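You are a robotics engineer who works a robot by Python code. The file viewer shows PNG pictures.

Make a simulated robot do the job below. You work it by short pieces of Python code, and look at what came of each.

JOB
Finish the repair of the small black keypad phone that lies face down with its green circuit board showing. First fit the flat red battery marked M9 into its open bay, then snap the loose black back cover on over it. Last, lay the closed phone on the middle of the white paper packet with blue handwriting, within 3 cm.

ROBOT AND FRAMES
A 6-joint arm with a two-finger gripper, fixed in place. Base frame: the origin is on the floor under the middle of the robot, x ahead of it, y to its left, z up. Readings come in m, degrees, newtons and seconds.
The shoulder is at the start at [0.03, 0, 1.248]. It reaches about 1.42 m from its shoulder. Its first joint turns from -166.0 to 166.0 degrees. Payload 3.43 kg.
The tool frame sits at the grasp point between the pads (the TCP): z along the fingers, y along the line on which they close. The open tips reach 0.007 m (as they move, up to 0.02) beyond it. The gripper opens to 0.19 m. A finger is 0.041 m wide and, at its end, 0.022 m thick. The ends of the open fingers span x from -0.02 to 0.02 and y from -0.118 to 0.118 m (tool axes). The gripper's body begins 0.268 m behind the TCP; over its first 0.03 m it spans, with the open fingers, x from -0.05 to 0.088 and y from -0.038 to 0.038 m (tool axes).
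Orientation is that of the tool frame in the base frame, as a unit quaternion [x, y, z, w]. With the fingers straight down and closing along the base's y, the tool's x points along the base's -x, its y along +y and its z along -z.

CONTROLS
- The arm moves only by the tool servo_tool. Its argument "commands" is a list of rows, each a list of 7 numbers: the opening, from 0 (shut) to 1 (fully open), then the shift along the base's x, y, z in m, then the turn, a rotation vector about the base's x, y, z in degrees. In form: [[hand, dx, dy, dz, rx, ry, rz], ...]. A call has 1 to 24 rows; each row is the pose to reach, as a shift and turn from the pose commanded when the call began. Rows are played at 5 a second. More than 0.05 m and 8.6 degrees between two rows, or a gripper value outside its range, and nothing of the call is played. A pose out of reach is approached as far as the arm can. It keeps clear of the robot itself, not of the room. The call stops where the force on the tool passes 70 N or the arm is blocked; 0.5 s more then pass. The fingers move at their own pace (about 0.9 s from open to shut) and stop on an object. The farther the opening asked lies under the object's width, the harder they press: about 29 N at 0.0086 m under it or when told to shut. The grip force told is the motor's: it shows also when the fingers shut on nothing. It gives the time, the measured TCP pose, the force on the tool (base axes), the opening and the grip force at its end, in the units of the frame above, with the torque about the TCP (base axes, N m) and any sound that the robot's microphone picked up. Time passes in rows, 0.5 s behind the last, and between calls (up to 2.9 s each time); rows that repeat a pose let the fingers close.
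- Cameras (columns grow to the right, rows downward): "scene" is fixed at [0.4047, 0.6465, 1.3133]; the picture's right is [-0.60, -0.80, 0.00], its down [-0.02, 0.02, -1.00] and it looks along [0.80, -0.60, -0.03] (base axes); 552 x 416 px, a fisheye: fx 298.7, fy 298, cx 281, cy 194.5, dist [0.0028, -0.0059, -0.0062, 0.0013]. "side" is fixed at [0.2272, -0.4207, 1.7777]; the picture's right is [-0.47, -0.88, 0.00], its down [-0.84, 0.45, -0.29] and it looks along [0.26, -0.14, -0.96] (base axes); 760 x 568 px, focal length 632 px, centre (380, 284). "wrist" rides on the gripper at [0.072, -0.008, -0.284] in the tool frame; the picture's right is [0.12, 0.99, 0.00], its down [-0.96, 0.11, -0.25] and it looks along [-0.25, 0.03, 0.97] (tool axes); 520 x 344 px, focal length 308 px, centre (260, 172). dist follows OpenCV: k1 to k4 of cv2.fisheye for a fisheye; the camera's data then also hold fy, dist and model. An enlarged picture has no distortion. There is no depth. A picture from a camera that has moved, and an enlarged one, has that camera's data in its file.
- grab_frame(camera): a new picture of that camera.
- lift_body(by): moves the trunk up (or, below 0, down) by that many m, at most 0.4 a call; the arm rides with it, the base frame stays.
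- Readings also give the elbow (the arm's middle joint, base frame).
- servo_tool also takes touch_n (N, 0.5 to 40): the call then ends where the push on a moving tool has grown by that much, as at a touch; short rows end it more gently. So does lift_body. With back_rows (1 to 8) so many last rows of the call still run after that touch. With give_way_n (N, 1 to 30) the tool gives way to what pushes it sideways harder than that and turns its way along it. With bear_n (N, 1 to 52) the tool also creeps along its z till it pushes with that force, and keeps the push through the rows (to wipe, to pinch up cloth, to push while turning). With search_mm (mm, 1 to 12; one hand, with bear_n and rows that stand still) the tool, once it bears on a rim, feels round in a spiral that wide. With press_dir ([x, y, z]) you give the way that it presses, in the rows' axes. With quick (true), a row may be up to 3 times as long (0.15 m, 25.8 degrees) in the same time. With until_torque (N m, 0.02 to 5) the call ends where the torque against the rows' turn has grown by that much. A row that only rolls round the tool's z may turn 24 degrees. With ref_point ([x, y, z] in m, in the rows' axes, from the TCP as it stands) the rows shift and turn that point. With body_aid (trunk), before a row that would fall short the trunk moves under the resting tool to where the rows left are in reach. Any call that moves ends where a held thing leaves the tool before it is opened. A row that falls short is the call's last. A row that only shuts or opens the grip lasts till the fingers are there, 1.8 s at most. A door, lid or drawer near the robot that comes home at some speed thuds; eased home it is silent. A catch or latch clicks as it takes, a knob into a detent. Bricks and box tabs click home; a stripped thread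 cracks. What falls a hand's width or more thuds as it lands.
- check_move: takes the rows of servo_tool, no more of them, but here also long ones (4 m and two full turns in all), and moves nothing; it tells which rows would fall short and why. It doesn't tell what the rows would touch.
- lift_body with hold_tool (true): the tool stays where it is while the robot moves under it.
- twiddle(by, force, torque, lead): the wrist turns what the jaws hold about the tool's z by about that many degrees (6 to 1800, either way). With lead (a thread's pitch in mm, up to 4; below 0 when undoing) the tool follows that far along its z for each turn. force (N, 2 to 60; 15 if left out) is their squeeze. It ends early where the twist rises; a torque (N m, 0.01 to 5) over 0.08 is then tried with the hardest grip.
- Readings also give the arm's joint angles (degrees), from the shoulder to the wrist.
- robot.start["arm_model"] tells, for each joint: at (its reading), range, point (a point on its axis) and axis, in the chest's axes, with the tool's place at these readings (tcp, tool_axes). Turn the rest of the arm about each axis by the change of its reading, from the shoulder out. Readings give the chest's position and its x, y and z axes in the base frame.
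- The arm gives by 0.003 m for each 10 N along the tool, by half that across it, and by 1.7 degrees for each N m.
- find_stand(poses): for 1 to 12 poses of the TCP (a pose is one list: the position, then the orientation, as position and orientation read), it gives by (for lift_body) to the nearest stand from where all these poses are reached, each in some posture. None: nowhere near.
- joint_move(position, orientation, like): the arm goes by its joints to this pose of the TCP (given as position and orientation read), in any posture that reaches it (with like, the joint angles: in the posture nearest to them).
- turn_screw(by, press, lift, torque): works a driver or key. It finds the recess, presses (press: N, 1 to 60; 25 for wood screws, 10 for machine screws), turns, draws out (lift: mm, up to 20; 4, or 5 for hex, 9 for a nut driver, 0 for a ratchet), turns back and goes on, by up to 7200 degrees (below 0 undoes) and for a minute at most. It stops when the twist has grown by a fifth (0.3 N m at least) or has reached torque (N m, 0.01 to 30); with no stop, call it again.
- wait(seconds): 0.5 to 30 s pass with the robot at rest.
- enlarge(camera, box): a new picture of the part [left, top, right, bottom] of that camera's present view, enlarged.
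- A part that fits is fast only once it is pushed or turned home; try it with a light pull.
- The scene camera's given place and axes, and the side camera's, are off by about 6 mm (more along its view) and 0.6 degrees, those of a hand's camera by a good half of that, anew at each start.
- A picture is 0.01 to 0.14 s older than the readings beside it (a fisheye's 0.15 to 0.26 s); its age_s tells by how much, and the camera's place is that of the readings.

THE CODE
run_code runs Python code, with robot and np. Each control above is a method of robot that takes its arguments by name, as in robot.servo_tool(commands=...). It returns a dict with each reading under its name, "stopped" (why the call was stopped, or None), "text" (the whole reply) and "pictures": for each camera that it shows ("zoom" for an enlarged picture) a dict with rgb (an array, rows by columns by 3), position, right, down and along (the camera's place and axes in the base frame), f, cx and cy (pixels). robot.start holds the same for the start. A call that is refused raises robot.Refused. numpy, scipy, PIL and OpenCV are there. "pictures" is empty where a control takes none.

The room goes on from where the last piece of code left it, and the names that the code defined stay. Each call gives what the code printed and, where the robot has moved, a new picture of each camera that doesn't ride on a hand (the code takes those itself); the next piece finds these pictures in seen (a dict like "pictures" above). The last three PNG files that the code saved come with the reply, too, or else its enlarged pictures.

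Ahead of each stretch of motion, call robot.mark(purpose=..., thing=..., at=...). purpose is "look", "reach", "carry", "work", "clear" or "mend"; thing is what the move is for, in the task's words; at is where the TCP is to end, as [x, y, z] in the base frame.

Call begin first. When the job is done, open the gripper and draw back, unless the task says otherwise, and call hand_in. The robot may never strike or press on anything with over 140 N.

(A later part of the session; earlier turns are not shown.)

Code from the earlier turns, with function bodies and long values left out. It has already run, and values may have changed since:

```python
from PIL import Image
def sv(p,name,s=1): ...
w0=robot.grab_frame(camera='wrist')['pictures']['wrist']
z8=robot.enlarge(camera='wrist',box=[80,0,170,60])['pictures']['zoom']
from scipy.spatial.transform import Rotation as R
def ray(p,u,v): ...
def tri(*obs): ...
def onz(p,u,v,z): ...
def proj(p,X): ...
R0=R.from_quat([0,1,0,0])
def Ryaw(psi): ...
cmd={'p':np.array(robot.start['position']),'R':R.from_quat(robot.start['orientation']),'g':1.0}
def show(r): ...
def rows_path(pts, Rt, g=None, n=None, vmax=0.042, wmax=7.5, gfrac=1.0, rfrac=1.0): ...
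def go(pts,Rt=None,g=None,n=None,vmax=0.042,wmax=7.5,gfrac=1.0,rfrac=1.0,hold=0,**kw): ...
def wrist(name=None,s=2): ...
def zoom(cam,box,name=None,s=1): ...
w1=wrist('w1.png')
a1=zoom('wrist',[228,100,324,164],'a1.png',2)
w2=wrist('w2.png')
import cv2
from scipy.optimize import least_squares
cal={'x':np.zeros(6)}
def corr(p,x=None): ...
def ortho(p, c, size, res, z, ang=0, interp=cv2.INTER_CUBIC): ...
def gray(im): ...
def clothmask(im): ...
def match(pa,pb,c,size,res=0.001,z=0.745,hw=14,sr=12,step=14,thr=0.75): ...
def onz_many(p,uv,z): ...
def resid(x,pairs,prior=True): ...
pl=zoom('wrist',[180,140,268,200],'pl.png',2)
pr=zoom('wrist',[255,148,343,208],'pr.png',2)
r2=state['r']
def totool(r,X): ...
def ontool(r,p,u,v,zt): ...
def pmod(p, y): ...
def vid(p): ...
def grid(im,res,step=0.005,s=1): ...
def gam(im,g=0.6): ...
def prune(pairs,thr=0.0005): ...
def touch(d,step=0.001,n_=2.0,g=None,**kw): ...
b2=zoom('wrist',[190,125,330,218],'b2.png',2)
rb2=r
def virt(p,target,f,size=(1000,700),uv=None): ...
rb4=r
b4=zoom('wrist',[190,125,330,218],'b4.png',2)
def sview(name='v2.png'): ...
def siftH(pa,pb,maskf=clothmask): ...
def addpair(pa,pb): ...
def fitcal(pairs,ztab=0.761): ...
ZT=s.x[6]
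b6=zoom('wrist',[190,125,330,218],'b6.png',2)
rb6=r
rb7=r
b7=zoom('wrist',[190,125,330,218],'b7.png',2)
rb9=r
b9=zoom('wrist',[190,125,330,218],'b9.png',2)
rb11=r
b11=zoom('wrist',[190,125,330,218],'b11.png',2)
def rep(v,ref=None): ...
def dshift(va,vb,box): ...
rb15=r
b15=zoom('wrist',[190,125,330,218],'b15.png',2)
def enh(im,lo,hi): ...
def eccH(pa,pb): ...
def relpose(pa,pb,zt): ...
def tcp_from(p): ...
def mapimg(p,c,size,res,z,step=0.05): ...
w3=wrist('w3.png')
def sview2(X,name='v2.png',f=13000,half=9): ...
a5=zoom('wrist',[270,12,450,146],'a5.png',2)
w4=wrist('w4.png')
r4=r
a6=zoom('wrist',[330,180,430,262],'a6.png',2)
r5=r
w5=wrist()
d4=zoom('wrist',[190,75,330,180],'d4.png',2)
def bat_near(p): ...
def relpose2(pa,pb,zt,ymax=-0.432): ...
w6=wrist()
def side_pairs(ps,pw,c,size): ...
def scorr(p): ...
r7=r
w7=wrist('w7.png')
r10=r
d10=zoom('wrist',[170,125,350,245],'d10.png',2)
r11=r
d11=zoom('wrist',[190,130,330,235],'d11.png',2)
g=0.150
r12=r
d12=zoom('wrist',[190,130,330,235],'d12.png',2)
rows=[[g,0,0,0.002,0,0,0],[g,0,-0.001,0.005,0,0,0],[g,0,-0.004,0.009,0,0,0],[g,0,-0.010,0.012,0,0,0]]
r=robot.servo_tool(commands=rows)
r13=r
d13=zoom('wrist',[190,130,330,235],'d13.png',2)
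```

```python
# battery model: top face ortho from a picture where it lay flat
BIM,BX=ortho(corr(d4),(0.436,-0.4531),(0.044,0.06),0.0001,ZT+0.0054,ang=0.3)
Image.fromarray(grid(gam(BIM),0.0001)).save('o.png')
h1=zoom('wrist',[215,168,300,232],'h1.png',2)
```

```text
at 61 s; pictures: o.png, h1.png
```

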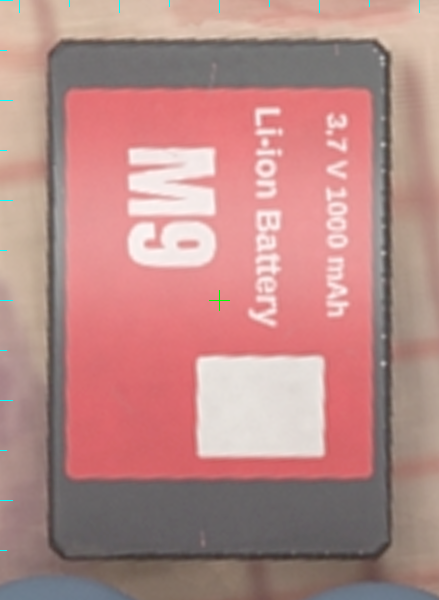

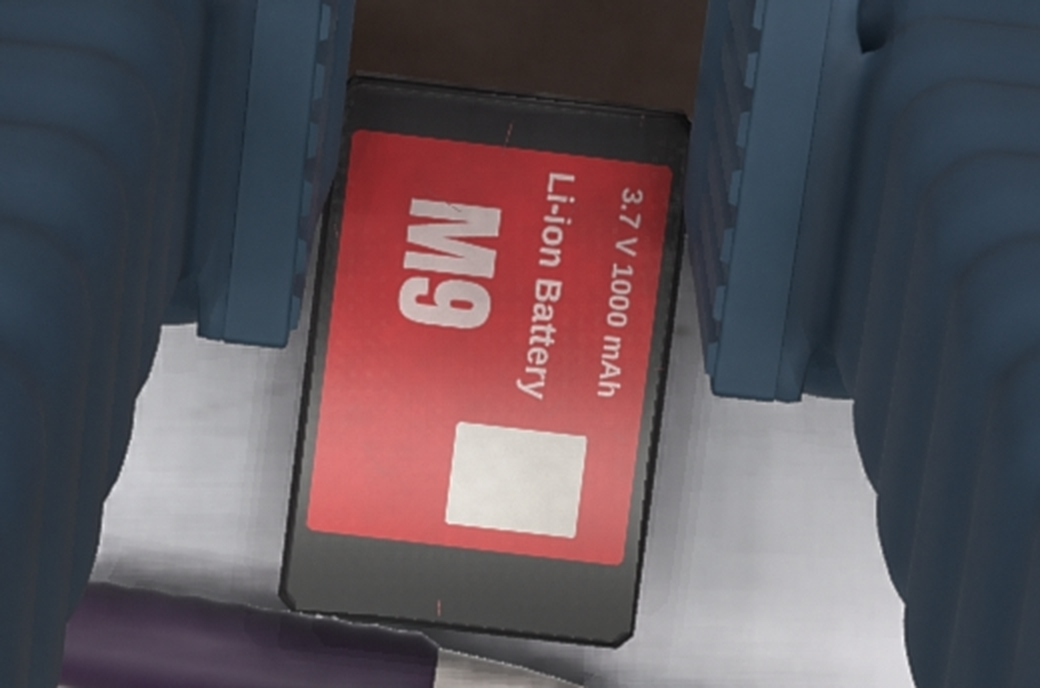

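```python
def projm(p,X):
    r=X-p['position'];w=r@p['along'];return np.stack([p['cx']+p['f']*(r@p['right'])/w,p['cy']+p['f']*(r@p['down'])/w],-1)
class Model:
    def __init__(s,im,c,res,ex,ey,mask):  # pixel (u,v) -> model (x,y); ex,ey: model axes in image directions
        s.im=im;s.c=np.array(c,float);s.res=res;s.A=np.array([ex,ey],float);s.mask=mask
    def xy(s,uv): 
        q=(np.asarray(uv,float)-s.c)@s.A.T*s.res;return np.concatenate([q,np.zeros(q.shape[:-1]+(1,))],-1)
    def warp(s,p,Rm,t):
        H,W=s.im.shape[:2];u,v=np.meshgrid(np.arange(W)+.5,np.arange(H)+.5)
        m=projm(p,s.xy(np.stack([u,v],-1))@Rm.as_matrix().T+t)-.5
        return cv2.remap(p['rgb'],m[...,0].astype('f4'),m[...,1].astype('f4'),cv2.INTER_CUBIC)
    def obs(s,p,Rm,t,mask=None):
        def u8(im):
            g=cv2.GaussianBlur(im[...,1].astype('f4'),(0,0),1.5);g=g-cv2.GaussianBlur(g,(0,0),12);g=g/np.sqrt(cv2.GaussianBlur(g*g,(0,0),20)+30)
            return np.clip(g*45+128,0,255).astype('u1')
        A,B=u8(s.im),u8(s.warp(p,Rm,t))
        pts=cv2.goodFeaturesToTrack(A,80,0.05,12,mask=s.mask if mask is None else mask,blockSize=9)
        p2,st,err=cv2.calcOpticalFlowPyrLK(A,B,pts,None,winSize=(31,31),maxLevel=2)
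        ok=(st.ravel()>0)&(err.ravel()<22)
        return s.xy(pts[ok,0]+.5),projm(p,s.xy(p2[ok,0]+.5)@Rm.as_matrix().T+t)
    def fit(s,ps,Rm,t,it=3,flat=False,mask=None):
        for k in range(it):
            O=[(p,)+s.obs(p,Rm,t,mask) for p in ps]
            def res(x):
                Q=R.from_rotvec(x[:3])*Rm
                o=[((projm(p,Q.apply(X)+t+x[3:])-U)/p['f']*np.linalg.norm(t-p['position'])/0.00005).ravel() for p,X,U in O]
                if flat: o.append(Q.apply([0,0,1])[:2]/0.001)
                return np.concatenate(o)
            r_=least_squares(res,np.zeros(6),loss='soft_l1',x_scale=0.001);Rm=R.from_rotvec(r_.x[:3])*Rm;t=t+r_.x[3:]
        return Rm,t,[len(o[1]) for o in O],round(float(np.median(abs(r_.fun))*0.05),3)
def pnp0(p,X,U,R0_,t0):
    r_=least_squares(lambda x:(projm(p,(R.from_rotvec(x[:3])*R0_).apply(X)+t0+x[3:])-U).ravel(),np.zeros(6),x_scale=0.001)
    return R.from_rotvec(r_.x[:3])*R0_,t0+r_.x[3:]
mk=np.zeros(BIM.shape[:2],'u1');mk[82:486,60:380]=1
MB=Model(BIM,(219.5,299),0.0001,(0,1),(1,0),mk)
Lc=MB.xy([(65,88),(372,90),(372,478),(66,478)])
def tool_from(p):   # tool pose from the (uncorrected) camera data
    M=np.stack([p['right'],p['down'],p['along']],1);return R.from_matrix(M@CT.T),p['position']-M@CT.T@np.array([0.072,-0.008,-0.284])
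Rs=[R.from_quat(r_['orientation']).inv()*R.from_matrix(np.stack([p['right'],p['down'],p['along']],1)) for r_,p in [(robot.start,w0),(r2,w2),(rb2,b2),(rb4,b4),(rb6,b6),(rb7,b7),(rb9,b9),(rb11,b11),(rb15,b15),(r4,w4),(r5,w5),(r7,w7),(r10,d10),(r11,d11),(r12,d12),(r13,d13)]]
CT=R.concatenate(Rs).mean().as_matrix();print(CT.T)
Rb,tb=pnp0(corr(h1),Lc,np.array([(353,129),(672,167),(622,565),(305,530)])/2,R.from_euler('z',-90,degrees=True),np.array([0.122,-0.44,0.777]))
Rb,tb,n,e=MB.fit([corr(h1)],Rb,tb);print(Rb.as_euler('ZYX',degrees=True),tb,n,e)
Rt_,tt_=tool_from(h1);print('in tool',Rt_.inv().apply(tb-tt_),(Rt_.inv()*Rb).as_matrix())
Rq,tq,n,e=MB.fit([corr(d11)],R.from_euler('z',-90,degrees=True),np.array([0.1205,-0.4305,0.7654]));print('before grasp',Rq.as_euler('ZYX',degrees=True),tq,n,e)
```

```text
[[ 0.1189  0.9929 -0.0001]
 [-0.9621  0.1152 -0.2471]
 [-0.2454  0.0294  0.969 ]]
[-90.7394  -9.3081   0.3384] [ 0.1219 -0.4416  0.7776] [68] 0.01
in tool [-0.0262 -0.0002  0.0084] [[-0.987  -0.0079  0.1605]
 [-0.0085  1.     -0.0031]
 [-0.1604 -0.0044 -0.987 ]]
before grasp [-90.0563  -0.2104   0.0716] [ 0.1215 -0.4298  0.7666] [68] 0.011
at 61 s; pictures: none, as the robot has not moved
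```

```python
views={'w0':w0,'w1':w1,'w2':w2,'w3':w3,'w4':w4,'w5':w5,'w6':w6,'w7':w7}
pairs3=[]
import itertools
for (na,pa),(nb,pb) in itertools.combinations(views.items(),2):
    m=[k for k in match(pa,pb,(0.45,-0.7),(0.7,0.6),z=ZT,step=18,thr=0.8) if k[2][1]<-0.45 and k[2][1]>-0.93]
    if len(m)>=12: pairs3.append((pa,pb,np.array([k[0] for k in m]),np.array([k[1] for k in m])))
import io,contextlib
with contextlib.redirect_stdout(io.StringIO()): pairs3=prune(pairs3,0.0005)
print([len(p[2]) for p in pairs3])
def fitcal2(pairs,ztab=0.761):
    ids=sorted({vid(p) for pr_ in pairs for p in pr_[:2]})
    def res(x):
        Y={k:x[8+6*i:14+6*i] for i,k in enumerate(ids)};out=[]
        for pa,pb,ua,ub in pairs:
            d=onz_many(corr(pmod(pa,Y[vid(pa)]),x[:6]),ua,x[6])-onz_many(corr(pmod(pb,Y[vid(pb)]),x[:6]),ub,x[6])
            out.append(d[:,:2].ravel()/0.0002/np.sqrt(max(1,len(ua)/20)))
        out.append(np.r_[x[:3]/np.radians(0.4),x[3:6]/np.array([0.005,0.005,0.008])])
        for y in Y.values(): out.append(np.r_[y[:3]/np.radians(0.1),y[3:]/0.0006])
        P=np.array([ontool(r2,corr(p,x[:6]),u/2,v/2,x[7]) for p,u,v in [(pl,540,222),(pl,499,673),(pr,470,224),(pr,402,668)]])
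        m=P.mean(0)
        out.append([m[0]/0.001,m[1]/0.0005,(P[0,0]+P[1,0]-P[2,0]-P[3,0])/2/0.0002,(x[7]+0.018)/0.006,(x[6]-ztab)/0.001])
        return np.concatenate(out)
    s=least_squares(res,np.r_[cal['x'],0.761,-0.018,np.zeros(6*len(ids))],loss='soft_l1',x_scale=0.001)
    print('rot',np.degrees(s.x[:3]),'shift',s.x[3:6],'zt',s.x[6:8],'cost',s.cost,len(s.fun),'pad',s.fun[-5:])
    print(s.x[8:].reshape(-1,6)*1000)
    return s,{k:s.x[8+6*i:14+6*i] for i,k in enumerate(ids)}
s,YV=fitcal2(pairs3);cal['x']=s.x[:6].copy();ZT=s.x[6]
def full(p): return corr(pmod(p,YV.get(vid(p),np.zeros(6))))
F={}
for nm,o in [('TL',[(z8,355,225),(a1,927/2,419/2),(a5,774/2,200/2),(a6,656/2,306/2)]),('BL',[(z8,419,127),(a1,876/2,150/2),(a5,636/2,71/2),(a6,458/2,147/2)]),('BR',[(a1,115/2,326/2),(a5,274/2,514/2)]),('TR',[(a1,178/2,588/2),(a5,412/2,626/2)]),('lens',[(z8,386,108),(a1,804/2,186/2),(a5,609/2,124/2),(a6,421/2,220/2)]),('sim',[(a1,575/2,453/2),(a5,574/2,383/2),(a6,377/2,521/2)]),('sim2',[(a1,548/2,331/2),(a5,542/2,294/2),(a6,328/2,409/2)]),('wallL',[(a1,634/2,169/2),(a5,503/2,197/2),(a6,276/2,309/2)])]:
    F[nm],e=tri(*[(full(p),u,v) for p,u,v in o]);print(nm,F[nm],e)
```

```text
[29, 10, 27, 15, 18, 44, 86, 28, 22, 41, 46, 20, 14, 21, 36, 32, 43, 37, 52, 74, 18, 50, 21, 26]
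rot [-0.324   0.2734  0.1278] shift [ 0.0008 -0.0058 -0.0113] zt [ 0.7608 -0.0286] cost 139.46710318734003 1679 pad [-0.3102  1.3886  1.3764 -1.7679 -0.2145]
[[ 1.5457  0.021   1.88    0.3579  0.0792 -0.2701]
 [ 0.3697 -1.0064 -1.2968  0.2149  0.2378 -0.0843]
 [-1.7218 -0.4318  0.2984  0.1992 -0.0548  0.4179]
 [-0.995   0.0374 -1.3878 -1.0072 -0.1854 -0.1142]
 [-1.0717  0.0843  0.0973  0.3955 -0.0884  0.5744]
 [ 0.9437 -2.2782 -0.6561 -0.3436 -0.8074 -0.86  ]
 [-0.8064  0.9139  0.8872 -0.0223  0.3738  0.2479]
 [ 0.3562  0.1929 -0.1941 -0.2038  0.1932  0.0226]]
TL [ 0.5871 -0.5099  0.7716] [0.0002, 0.0001, 0.0001, 0.0001]
BL [ 0.5575 -0.4913  0.772 ] [0.0003, 0.0001, 0.0001, 0.0002]
BR [ 0.5047 -0.5747  0.7706] [0.0, 0.0]
TR [ 0.5338 -0.593   0.7736] [0.0001, 0.0001]
lens [ 0.5539 -0.5007  0.7738] [0.0001, 0.0001, 0.0, 0.0001]
sim [ 0.5585 -0.545   0.768 ] [0.0002, 0.0002, 0.0001]
sim2 [ 0.5475 -0.532   0.7687] [0.0052, 0.0025, 0.0028]
wallL [ 0.5375 -0.5144  0.7736] [0.0002, 0.0002, 0.0004]
at 61 s; pictures: none, as the robot has not moved
```

```python
ax=(F['BL']-F['BR']+F['TL']-F['TR'])[:2];PA=np.degrees(np.arctan2(ax[1],ax[0]));PC=(F['BL']+F['BR']+F['TL']+F['TR'])/4;ZP=0.7737;print(PA,PC)
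ims=[grid(gam(ortho(full(p),PC,(0.13,0.062),0.0001,ZP,ang=PA)[0],0.7),0.0001) for p in (a1,a5)]
Image.fromarray(np.vstack(ims)).save('o.png')
e=np.array([np.cos(np.radians(PA)),np.sin(np.radians(PA))]);n_=np.array([-e[1],e[0]])
for p in (a1,a5): d=full(p)['position'][:2]-PC[:2];print('cam along,left,h',d@e,d@n_,full(p)['position'][2]-ZP)
```

```text
57.51771701558561 [ 0.5458 -0.5422  0.7719]
cam along,left,h -0.009891308511493073 0.06258082983951854 0.42093935660273174
cam along,left,h -0.06550876545607325 0.07091489121423826 0.3050334261710661
at 61 s; pictures: o.png
```

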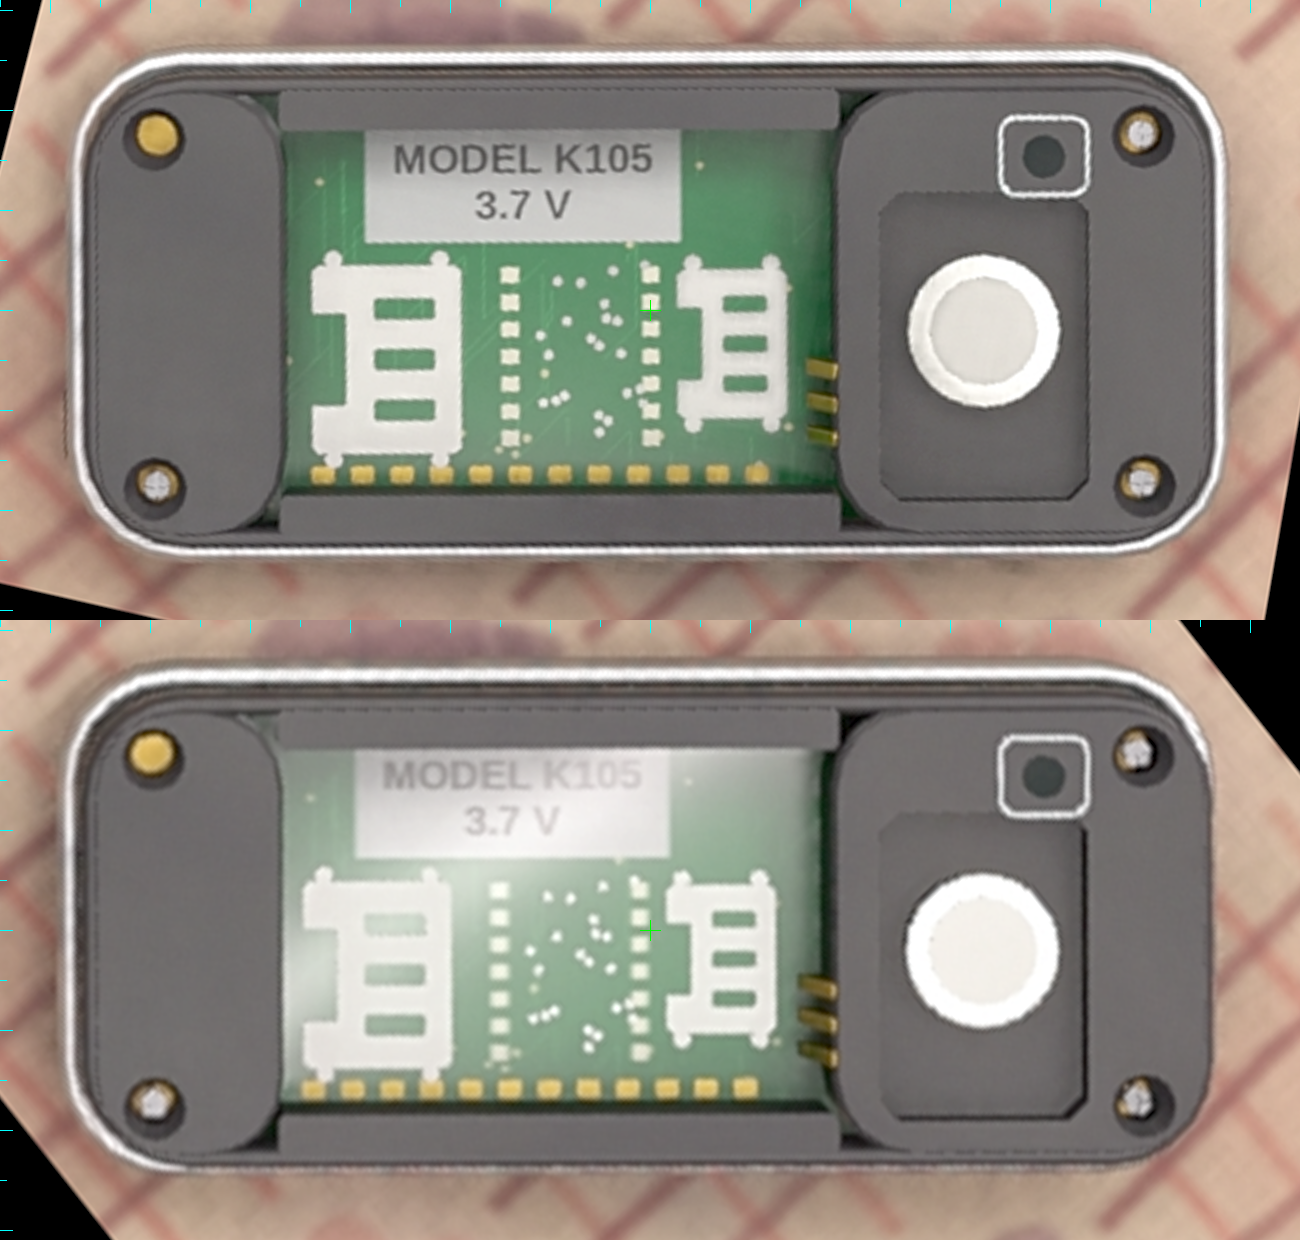

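```python
RP=R.from_euler('z',PA,degrees=True);TP=np.array([PC[0],PC[1],ZP])
# battery template again with the new calibration
BIM,BX=ortho(corr(d4),(0.436,-0.4531),(0.044,0.06),0.0001,ZT+0.0054,ang=0.3)
Rq,tq,n,e_=MB.fit([corr(d4)],R.from_euler('z',-89.7,degrees=True),np.array([0.436,-0.4531,ZT+0.0054]),flat=True);print('flat check z',tq,n,e_)
Rq,tq,n,e_=MB.fit([corr(b6)],R.from_euler('z',-91,degrees=True),np.array([0.3867,-0.7725,ZT+0.0054]),flat=True);print('flat check z',tq,n,e_)
Rb,tb,n,e_=MB.fit([corr(h1)],Rb,tb);Rt_,tt_=tool_from(h1)
inR,inT=Rt_.inv()*Rb,Rt_.inv().apply(tb-tt_);print(inT,Rb.as_euler('ZYX',degrees=True))
BL_,BH=0.0523,0.0054
def batt_target(lead,left,up,gam_,RP=RP,TP=TP):
    # leading bottom edge at (lead,left,up) in the phone frame, nose down by gam_
    Rb_=RP*R.from_euler('y',gam_,degrees=True)
    tb_=TP+RP.apply([lead,left,up])-Rb_.apply([BL_/2,0,-BH])
    Rt=Rb_*inR.inv();return tb_-Rt.apply(inT),Rt
pT,RT=batt_target(0.0168,-0.0001,0.011,9.0);print(pT,(RT*R0.inv()).as_euler('ZYX',degrees=True))
rows,_,_=rows_path([[0.125,-0.45,0.86],[0.35,-0.52,0.86],[pT[0]-0.01,pT[1]-0.01,0.86],pT],RT,vmax=0.04,wmax=8.2)
print(len(rows),robot.check_move(commands=rows)['text'])
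print(np.array(rows)[:,1:4]+cmd['p'])
```

```text
flat check z [ 0.4367 -0.4558  0.7698] [68] 0.002
flat check z [ 0.389  -0.7752  0.7709] [29] 0.053
[-0.0289  0.0006  0.005 ] [-90.7094  -9.3374   0.504 ]
[ 0.5282 -0.5715  0.8079] [57.9346 18.2632 -0.2859]
21 would fall short: row 2, 3, 4, 5, 6, 7, 8, 9, 10, 11, 12, 13, 14, 15, 16, 17, 18, 19, 20, 21 (row 2: the arm can't take that pose from this posture; short by 0.004 m and 1.0 degrees; another posture of the arm reaches the last pose; with body_aid the robot looks for a place from which the rows are in reach)
[[ 0.1218 -0.4169  0.7932]
 [ 0.1288 -0.4251  0.8058]
 [ 0.1458 -0.437   0.8194]
 [ 0.1661 -0.448   0.8288]
 [ 0.1879 -0.4583  0.8356]
 [ 0.2103 -0.468   0.8407]
 [ 0.2331 -0.4773  0.8445]
 [ 0.2562 -0.4863  0.8475]
 [ 0.2794 -0.4951  0.8496]
 [ 0.3028 -0.5037  0.8511]
 [ 0.3263 -0.5122  0.852 ]
 [ 0.3498 -0.5204  0.8523]
 [ 0.3734 -0.5286  0.852 ]
 [ 0.3971 -0.5365  0.851 ]
 [ 0.4207 -0.5443  0.8493]
 [ 0.4443 -0.5519  0.8467]
 [ 0.4679 -0.5591  0.8428]
 [ 0.4912 -0.5658  0.8369]
 [ 0.5134 -0.5711  0.827 ]
 [ 0.5252 -0.5724  0.8156]
 [ 0.5282 -0.5715  0.8079]]
at 61 s; pictures: scene, side
```

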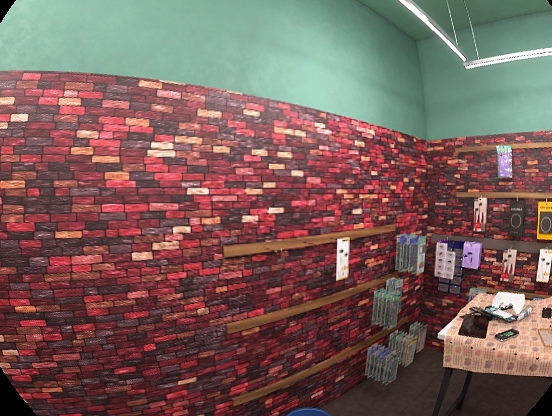

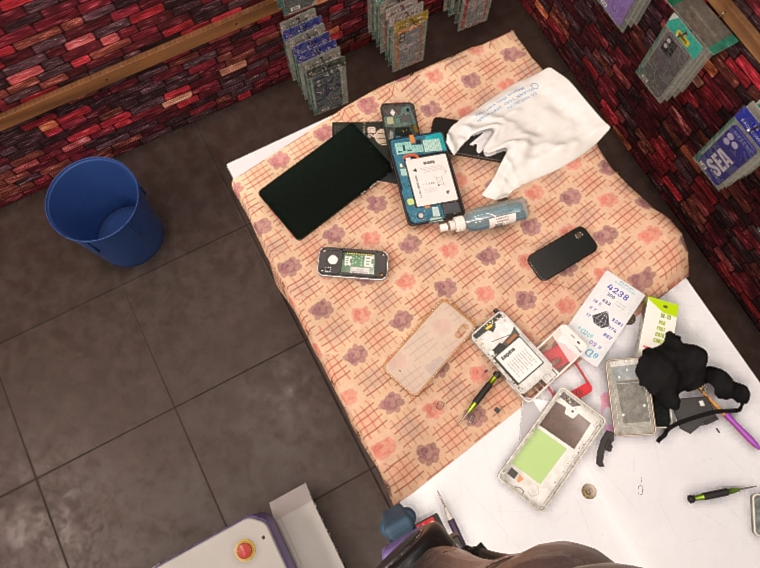

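```python
MB.res=0.0001*1.0128;BL_=0.0527
Rb,tb,n,e_=MB.fit([corr(h1)],Rb,tb);inR,inT=Rt_.inv()*Rb,Rt_.inv().apply(tb-tt_);print(inT,Rb.as_euler('ZYX',degrees=True))
pT,RT=batt_target(0.0168,-0.0001,0.011,9.0);eT=(RT*R0.inv()).as_euler('ZYX',degrees=True);print(pT,eT)
def rows_euler(pts,eT,n,g=None,tilt=(0.45,1.0),yawr=(0.0,1.0),gr=(0,1)):
    rows,pe,g=rows_path(pts,cmd['R'],g,n=n)
    e0=(cmd['R']*R0.inv()).as_euler('ZYX',degrees=True)
    if 'psi' in cmd: e0[0]+=360*np.round((cmd['psi']-e0[0])/360)
    v=np.minimum(1,np.minimum(np.arange(1,n+1),np.arange(n,0,-1))/3.0);U=np.cumsum(v)/v.sum()
    f=lambda u,ab:np.clip((u-ab[0])/(ab[1]-ab[0]),0,1)
    for row,u in zip(rows,U):
        e=np.r_[e0[0]+(eT[0]-e0[0])*f(u,yawr),e0[1:]+(np.array(eT[1:])-e0[1:])*f(u,tilt)]
        row[4:]=map(float,(R.from_euler('ZYX',e,degrees=True)*R0*cmd['R'].inv()).as_rotvec(degrees=True))
        row[0]=float(cmd['g']+(g-cmd['g'])*f(u,gr))
    return rows,pe,R.from_euler('ZYX',eT,degrees=True)*R0,g
def steps(rows):
    A=np.vstack([np.zeros(7),rows]);Q=R.from_rotvec(A[:,4:],degrees=True)
    return np.linalg.norm(np.diff(A[:,1:4],axis=0),axis=1).max(),np.degrees((Q[1:]*Q[:-1].inv()).magnitude()).max()
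rows,pe,Re,g=rows_euler([[0.125,-0.45,0.86],[0.35,-0.52,0.86],[pT[0]-0.01,pT[1]-0.01,0.86],pT],eT,22)
print(steps(rows),robot.check_move(commands=rows)['text'])
```

```text
[-0.0303  0.0007  0.0087] [-90.7071  -9.3576   0.2243]
[ 0.5281 -0.5718  0.812 ] [57.9795 18.2813  0.0043]
(np.float64(0.023631509133699508), np.float64(7.5944514990208)) every row is in reach
at 61 s; pictures: scene, side
```

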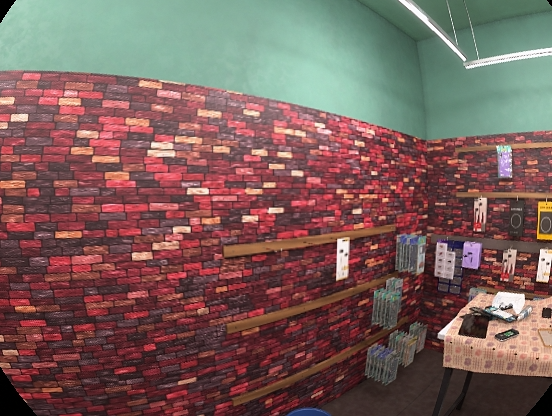

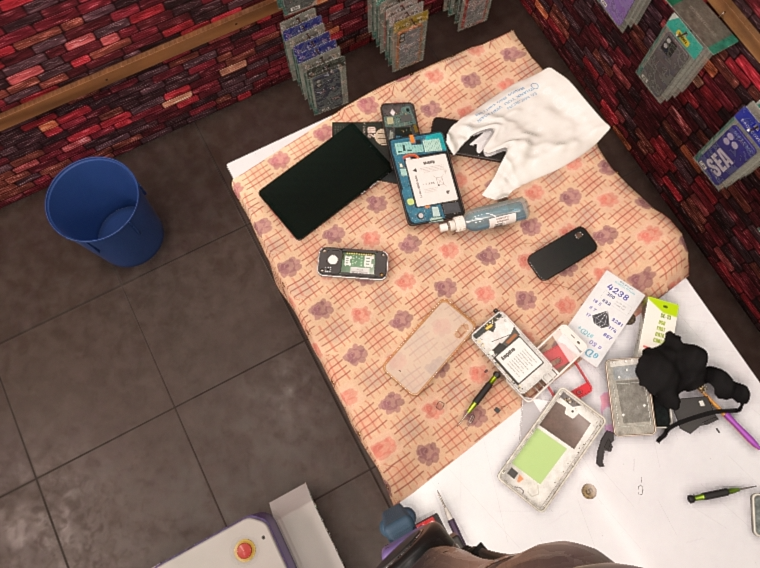

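```python
robot.mark(purpose='carry',thing='red battery M9',at=[float(x) for x in pT+[0,0,-0.015]])
r=robot.servo_tool(commands=rows);print(r['text']);show(r);cmd['p']=pe;cmd['R']=Re;r14=r
k1=zoom('wrist',[190,150,330,290],'k1.png',2)
k2=zoom('wrist',[205,165,305,262]);w9=wrist()
vv=sview2([0.555,-0.545,0.765],f=9000,half=15)
```

```text
time: 67.1
position: [0.529, -0.572, 0.8115]
orientation: [-0.479, 0.864, -0.077, -0.138]
force: [-0.1, 0.4, 0.1]
ft_torque: [0.04, -0.02, -0.02]
grip_width: 0.0337
grip_force: 12.6
joint angles: [39.2, 52.5, 0.0, 98.0, -35.6, 32.2, -66.4]
elbow: [0.4012, -0.3011, 1.5618]
joints allow a turn about the tool's z of: [240.0, -100.0]
trunk travel left (down, up): [-0.225, 0.215]
chest position: [0.0015, 0.0009, 1.2463]
chest axes: [[1.0, 0.0, -0.0009], [0.0, 1.0, 0.0], [0.0009, 0.0, 1.0]]
pos [0.529, -0.572, 0.8115] ypr [58.   18.18 -0.05] F [-0.1, 0.4, 0.1] T [0.04, -0.02, -0.02] w 0.0337 gf 12.6 stopped None
at 67 s; pictures: scene, side, k1.png, v2.png
```

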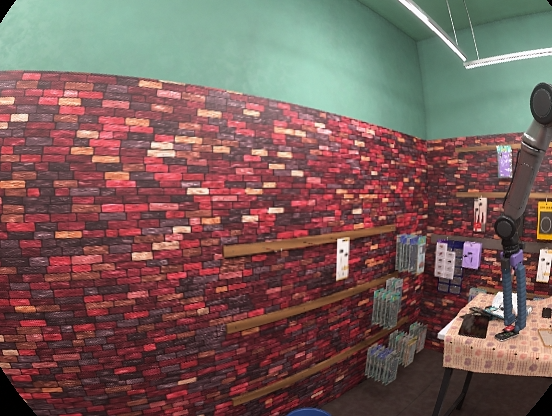

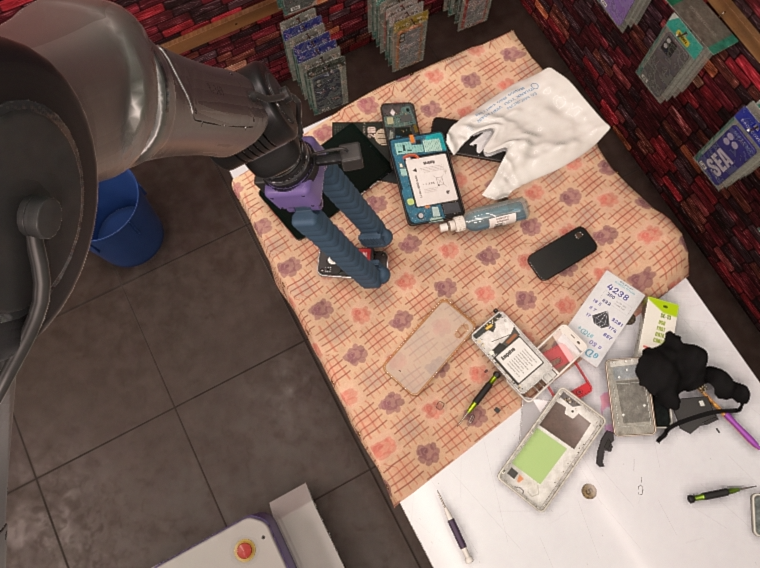

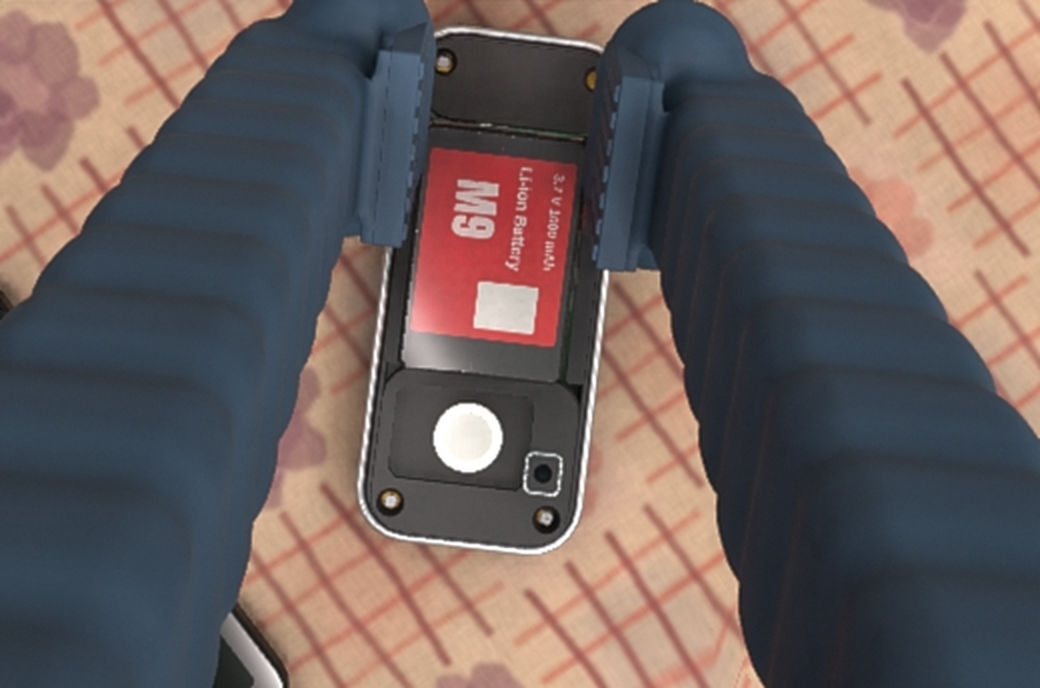

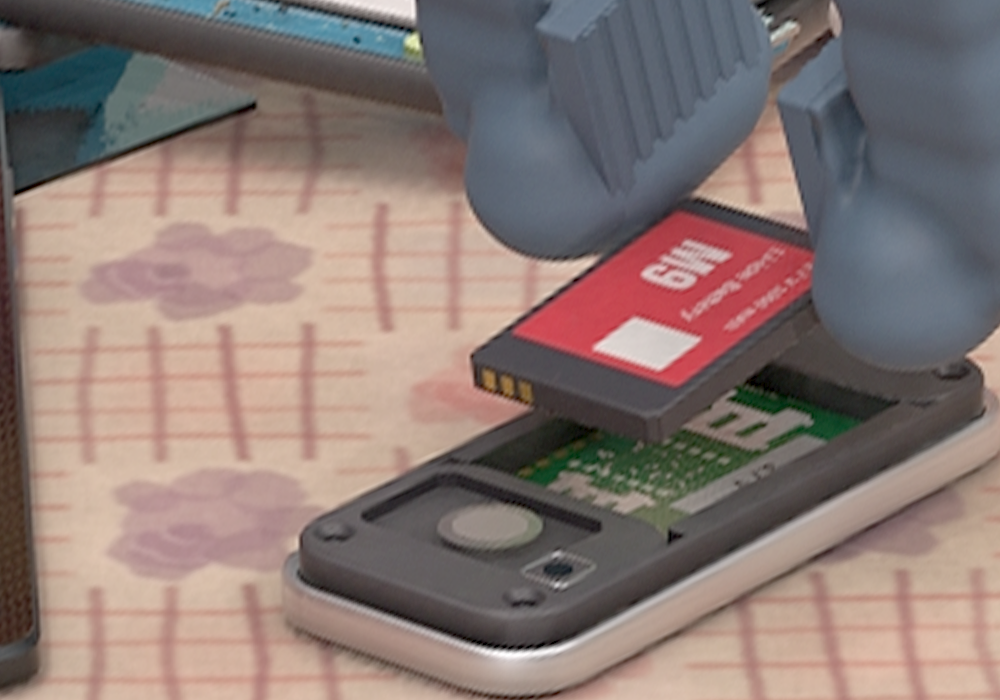

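```python
def lk(A,B,pts,win=41):
    def u8(im):
        g=cv2.GaussianBlur(im[...,1].astype('f4'),(0,0),2);g=g-cv2.GaussianBlur(g,(0,0),15);g=g/np.sqrt(cv2.GaussianBlur(g*g,(0,0),25)+30)
        return np.clip(g*45+128,0,255).astype('u1')
    p2,st,err=cv2.calcOpticalFlowPyrLK(u8(A),u8(B),np.array(pts,'f4').reshape(-1,1,2),None,winSize=(win,win),maxLevel=2);return p2[:,0],err.ravel()
def patch(p,X,Rm,half=0.006,res=0.0001):
    k=int(half/res);u,v=np.meshgrid(np.arange(-k,k+1)*res,np.arange(-k,k+1)*res)
    m=projm(p,X+np.stack([u,v,0*u],-1)@Rm.as_matrix().T)-.5
    return cv2.remap(p['rgb'],m[...,0].astype('f4'),m[...,1].astype('f4'),cv2.INTER_CUBIC)
# phone features (phone frame), templates from the first top view
PF={k:RP.inv().apply(F[k]-TP) for k in ('TL','BL','TR','BR','lens')}
for k in ('TL','BL','TR','BR'): PF[k][2]=-0.0019
PF['spk']=np.array([0.0334,-0.0021,-0.0008])
PFH={'TL':0.003,'BL':0.003,'TR':0.003,'BR':0.003,'lens':0.005,'spk':0.0085}
PT={k:patch(full(a1),TP+RP.apply(PF[k]),RP,PFH[k]) for k in PF}
def phone_fit(p,Rp,tp,keys=('TL','BL','TR','lens','spk'),it=2):
    for _ in range(it):
        U=[];X=[];sc=[]
        for k in keys:
            S=patch(p,tp+Rp.apply(PF[k]),Rp,PFH[k]+0.004)
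            m=cv2.matchTemplate(S[...,1].astype('f4'),PT[k][...,1].astype('f4'),cv2.TM_CCOEFF_NORMED);j,i=np.unravel_index(m.argmax(),m.shape);c0=(m.shape[0]-1)/2
            U.append(proj(p,tp+Rp.apply(PF[k]+[(i-c0)*1e-4,(j-c0)*1e-4,0])));X.append(PF[k]);sc.append(round(float(m.max()),2))
        U=np.array(U);X=np.array(X)
        r_=least_squares(lambda x:np.r_[((projm(p,(R.from_rotvec([0,0,x[0]])*Rp).apply(X)+tp+x[1:])-U)/p['f']*0.31/0.0001).ravel(),(tp[2]+x[3]-ZP)/0.001],np.zeros(4),x_scale=0.001,loss='soft_l1')
        Rp=R.from_rotvec([0,0,r_.x[0]])*Rp;tp=tp+r_.x[1:]
    print('phone',tp,Rp.as_euler('ZYX',degrees=True)[0].round(2),sc,(r_.fun*0.1).round(2))
    return Rp,tp
Rp1,tp1=phone_fit(corr(k1),RP,TP)
Rt_,tt_=tool_from(k2)
Rb,tb,n,e_=MB.fit([corr(k2)],Rt_*inR,tt_+Rt_.apply(inT));print(n,e_,'in tool',Rt_.inv().apply(tb-tt_),inT)
def rel(Rb,tb,Rp,tp):
    print('batt ypr in phone',(Rp.inv()*Rb).as_euler('ZYX',degrees=True).round(2),'lead bottom',(Rp.inv().apply(tb+Rb.apply([BL_/2,0,-BH])-tp)*1000).round(2),'trail bottom',(Rp.inv().apply(tb+Rb.apply([-BL_/2,0,-BH])-tp)*1000).round(2))
rel(Rb,tb,Rp1,tp1)
print('cam in phone',Rp1.inv().apply(corr(k1)['position']-tp1))
im=grid(gam(ortho(corr(k1),tp1,(0.13,0.062),0.0001,tp1[2],ang=Rp1.as_euler('ZYX',degrees=True)[0])[0],0.7),0.0001);Image.fromarray(im).save('o.png')
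```

```text
phone [ 0.5451 -0.5427  0.7737] 57.44 [0.9, 0.92, 0.85, 0.88, 0.97] [ 0.02  0.   -0.01 -0.01  0.   -0.01 -0.01  0.    0.    0.01  0.  ]
[67] 0.01 in tool [-0.0303  0.0007  0.0087] [-0.0303  0.0007  0.0087]
batt ypr in phone [0.16 8.94 0.07] lead bottom [16.93 -2.14 11.2 ] trail bottom [-35.13  -2.28  19.39]
cam in phone [-0.0188 -0.011   0.3424]
at 67 s; pictures: o.png
```

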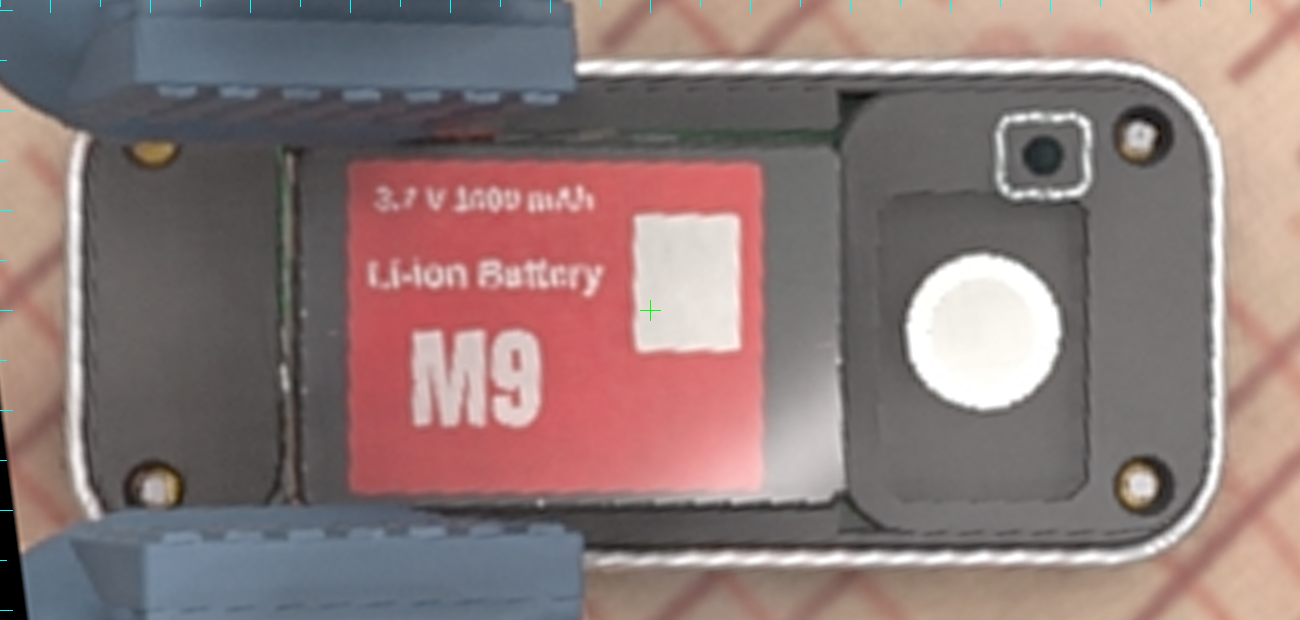

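```python
d=Rp1.apply([-0.0003,0.0021,-0.0095])
r=go(cmd['p']+d,R.from_rotvec([0,0,-0.15],degrees=True)*cmd['R'],n=4)
def look(name='o.png',keys=('TL','BL','TR','lens','spk'),batt=True):
    global Rp1,tp1,Rb,tb,k1,k2
    k1=zoom('wrist',[190,150,330,290]);k2=zoom('wrist',[205,165,305,262])
    Rp1,tp1=phone_fit(corr(k1),Rp1,tp1,keys)
    if batt:
        Rt_,tt_=tool_from(k2)
        Rb,tb,n,e_=MB.fit([corr(k2)],Rt_*inR,tt_+Rt_.apply(inT));print(n,e_,'in tool',Rt_.inv().apply(tb-tt_));rel(Rb,tb,Rp1,tp1)
    im=grid(gam(ortho(corr(k1),tp1,(0.13,0.062),0.0001,tp1[2],ang=Rp1.as_euler('ZYX',degrees=True)[0])[0],0.7),0.0001);Image.fromarray(im).save(name)
look(keys=('TL','BL','lens','spk'))
```

```text
pos [0.5266, -0.5723, 0.8023] ypr [58.02 18.12  0.05] F [-0.2, -0.3, -0.5] T [0.02, 0.0, 0.0] w 0.0337 gf 12.6 stopped None
phone [ 0.5451 -0.543   0.7738] 57.22 [0.9, 0.91, 0.89, 0.98] [ 0.04  0.   -0.04  0.    0.05  0.01 -0.05 -0.01  0.01]
[67] 0.01 in tool [-0.0303  0.0007  0.0087]
batt ypr in phone [0.31 8.94 0.06] lead bottom [16.66 -0.33  0.39] trail bottom [-35.4   -0.62   8.58]
at 69 s; pictures: scene, side, o.png
```

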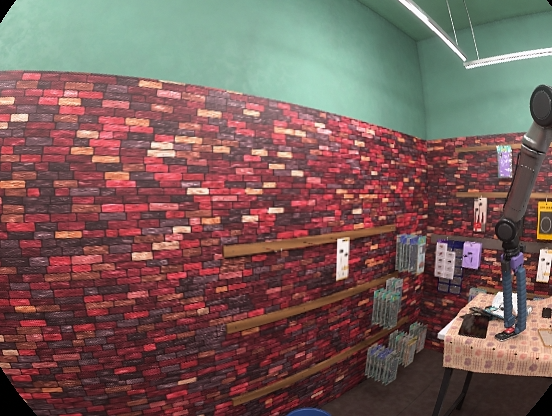

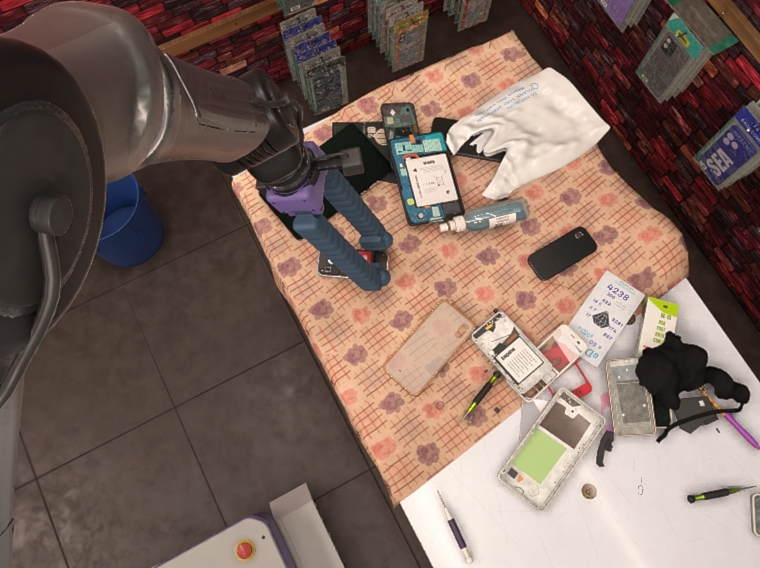

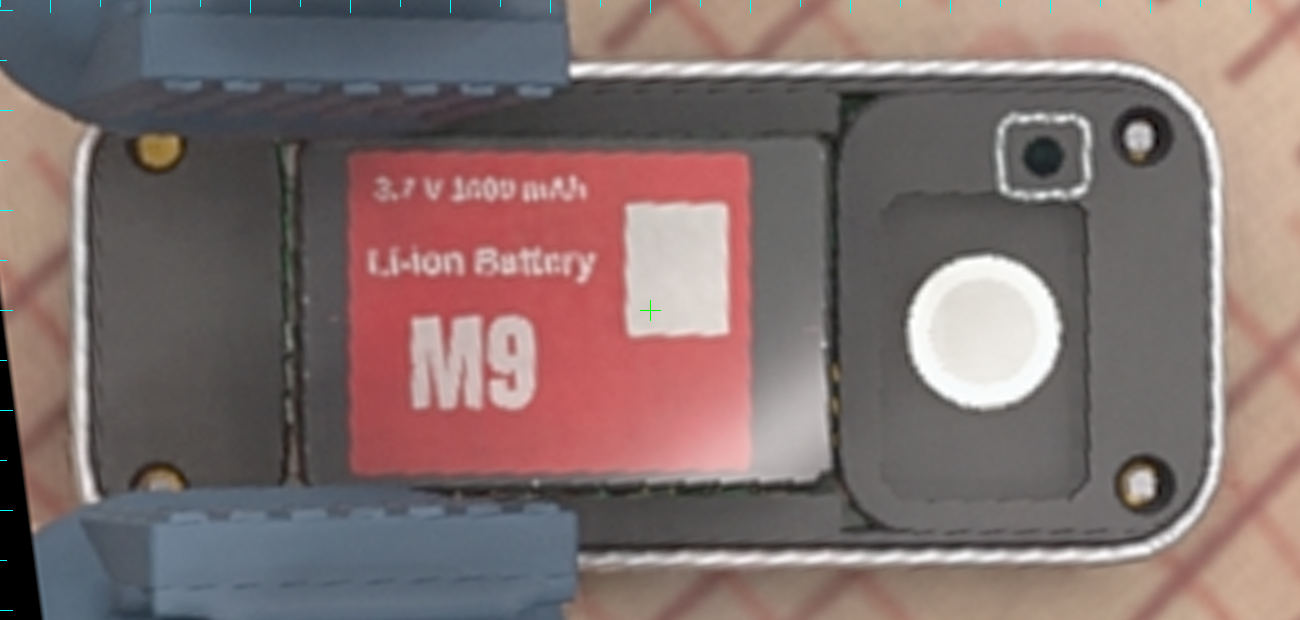

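```python
d=Rp1.apply([0.0,0.0004,-0.0065])
r=touch(d,step=0.0007,n_=1.8);print(r['text'])
look(keys=('TL','BL','lens','spk'))
vv=sview2([0.56,-0.545,0.755],f=11000,half=13)
```

```text
pos [0.5264, -0.5716, 0.7955] ypr [58.   18.18 -0.05] F [0.6, -0.2, -0.7] T [-0.02, -0.06, 0.02] w 0.0337 gf 12.5 stopped None
time: 71.5
position: [0.5264, -0.5716, 0.7955]
orientation: [-0.479, 0.864, -0.077, -0.138]
force: [0.6, -0.2, -0.7]
ft_torque: [-0.02, -0.06, 0.02]
grip_width: 0.0337
grip_force: 12.5
joint angles: [39.3, 53.6, 0.0, 98.3, -37.0, 30.9, -64.8]
elbow: [0.4072, -0.3057, 1.5511]
joints allow a turn about the tool's z of: [230.0, -100.0]
trunk travel left (down, up): [-0.225, 0.215]
chest position: [0.0013, 0.0007, 1.2463]
chest axes: [[1.0, 0.0, -0.0008], [0.0, 1.0, 0.0001], [0.0008, -0.0001, 1.0]]
phone [ 0.5457 -0.5409  0.7741] 57.68 [0.93, 0.93, 0.9, 0.98] [ 0.02  0.01 -0.07 -0.02  0.02 -0.    0.02  0.01  0.04]
[67] 0.01 in tool [-0.0303  0.0007  0.0087]
batt ypr in phone [-0.1   8.88  0.03] lead bottom [15.17  0.15 -4.82] trail bottom [-36.9    0.24   3.31]
at 72 s; pictures: scene, side, o.png, v2.png
```

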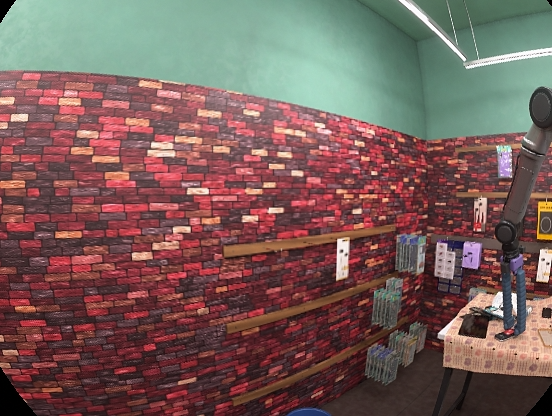

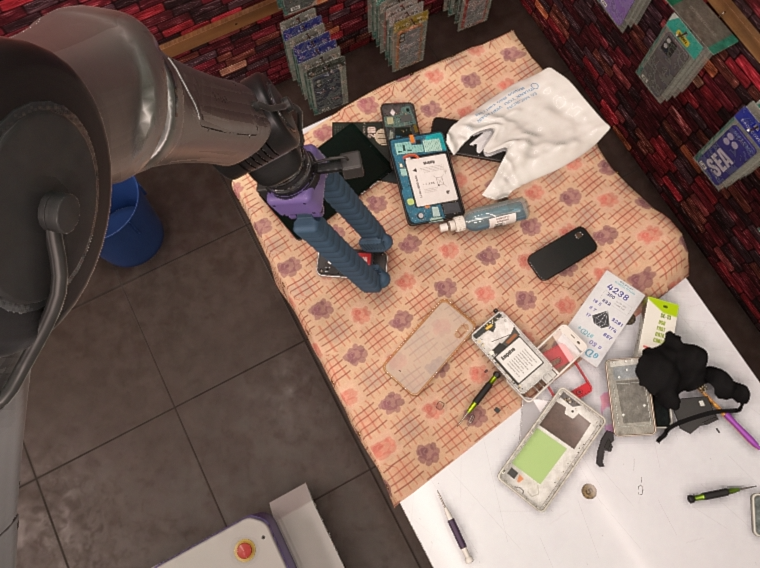

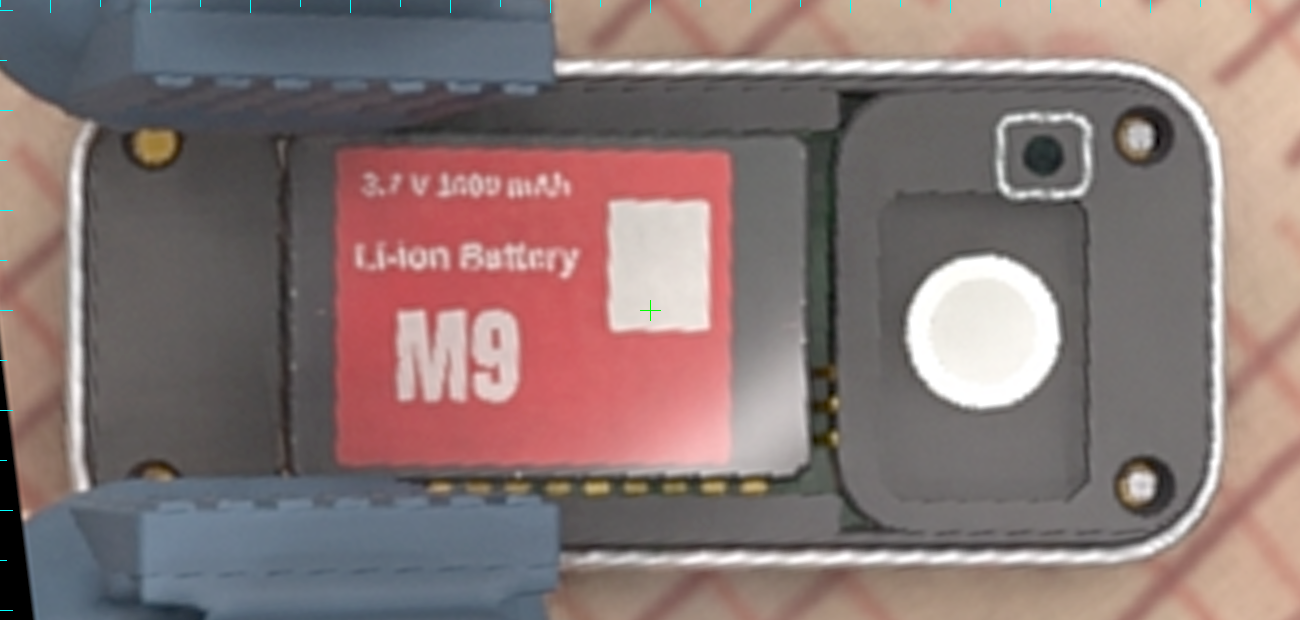

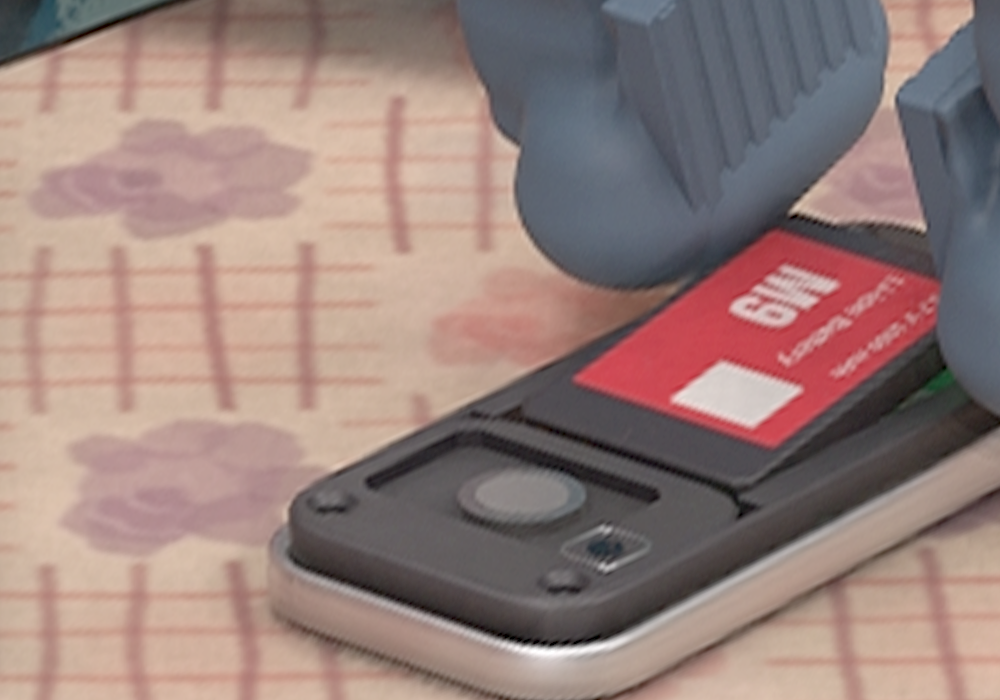

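```python
w10=wrist()
def absview(p,refs=(w1,w3,w6)):
    # pose of this view from the cloth, against the adjusted views
    Xs=[];Us=[]
    for ref in refs:
        fr=pmod(ref,YV[vid(ref)])
        for ua,ub,Xa in match(fr,p,(0.52,-0.6),(0.4,0.36),z=ZT,step=12,thr=0.8):
            if Xa[1]<-0.45: Xs.append(Xa);Us.append(ub)
    Xs=np.array(Xs);Us=np.array(Us)
    r_=least_squares(lambda y:np.r_[(onz_many(corr(pmod(p,y)),Us,ZT)-Xs)[:,:2].ravel()/0.0002,y[:3]/0.003,y[3:]/0.002],np.zeros(6),loss='cauchy',x_scale=0.001)
    print('abs',len(Xs),(r_.x*1000).round(2),np.median(abs(r_.fun)).round(2));YV[vid(p)]=r_.x
absview(w9);absview(w10)
_=phone_fit(full(w9),RP,TP,('TL','BL','lens','spk'));_=phone_fit(full(w10),RP,TP,('TL','BL','lens','spk'));_=phone_fit(full(k1),RP,TP,('TL','BL','lens','spk'));print(TP)
k3=zoom('wrist',[222,205,282,245],'k3.png',2)
```

```text
abs 394 [-0.34 -1.25 -0.59  0.38  0.66 -0.71] 0.31
abs 407 [-1.78  1.13 -0.43  1.13  0.34 -0.78] 0.35
phone [ 0.5458 -0.5423  0.7736] 57.43 [0.85, 0.86, 0.61, 0.91] [-0.02 -0.05  0.17  0.02 -0.09 -0.02 -0.    0.06 -0.01]
phone [ 0.5465 -0.5413  0.7741] 57.76 [0.86, 0.91, 0.57, 0.92] [-0.    0.01 -0.06 -0.14  0.03  0.06  0.03  0.02  0.04]
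phone [ 0.5465 -0.5412  0.7737] 57.66 [0.93, 0.93, 0.9, 0.98] [-0.  0.  0.  0.  0. -0. -0. -0. -0.]
[ 0.5458 -0.5422  0.7737]
at 72 s; pictures: k3.png
```

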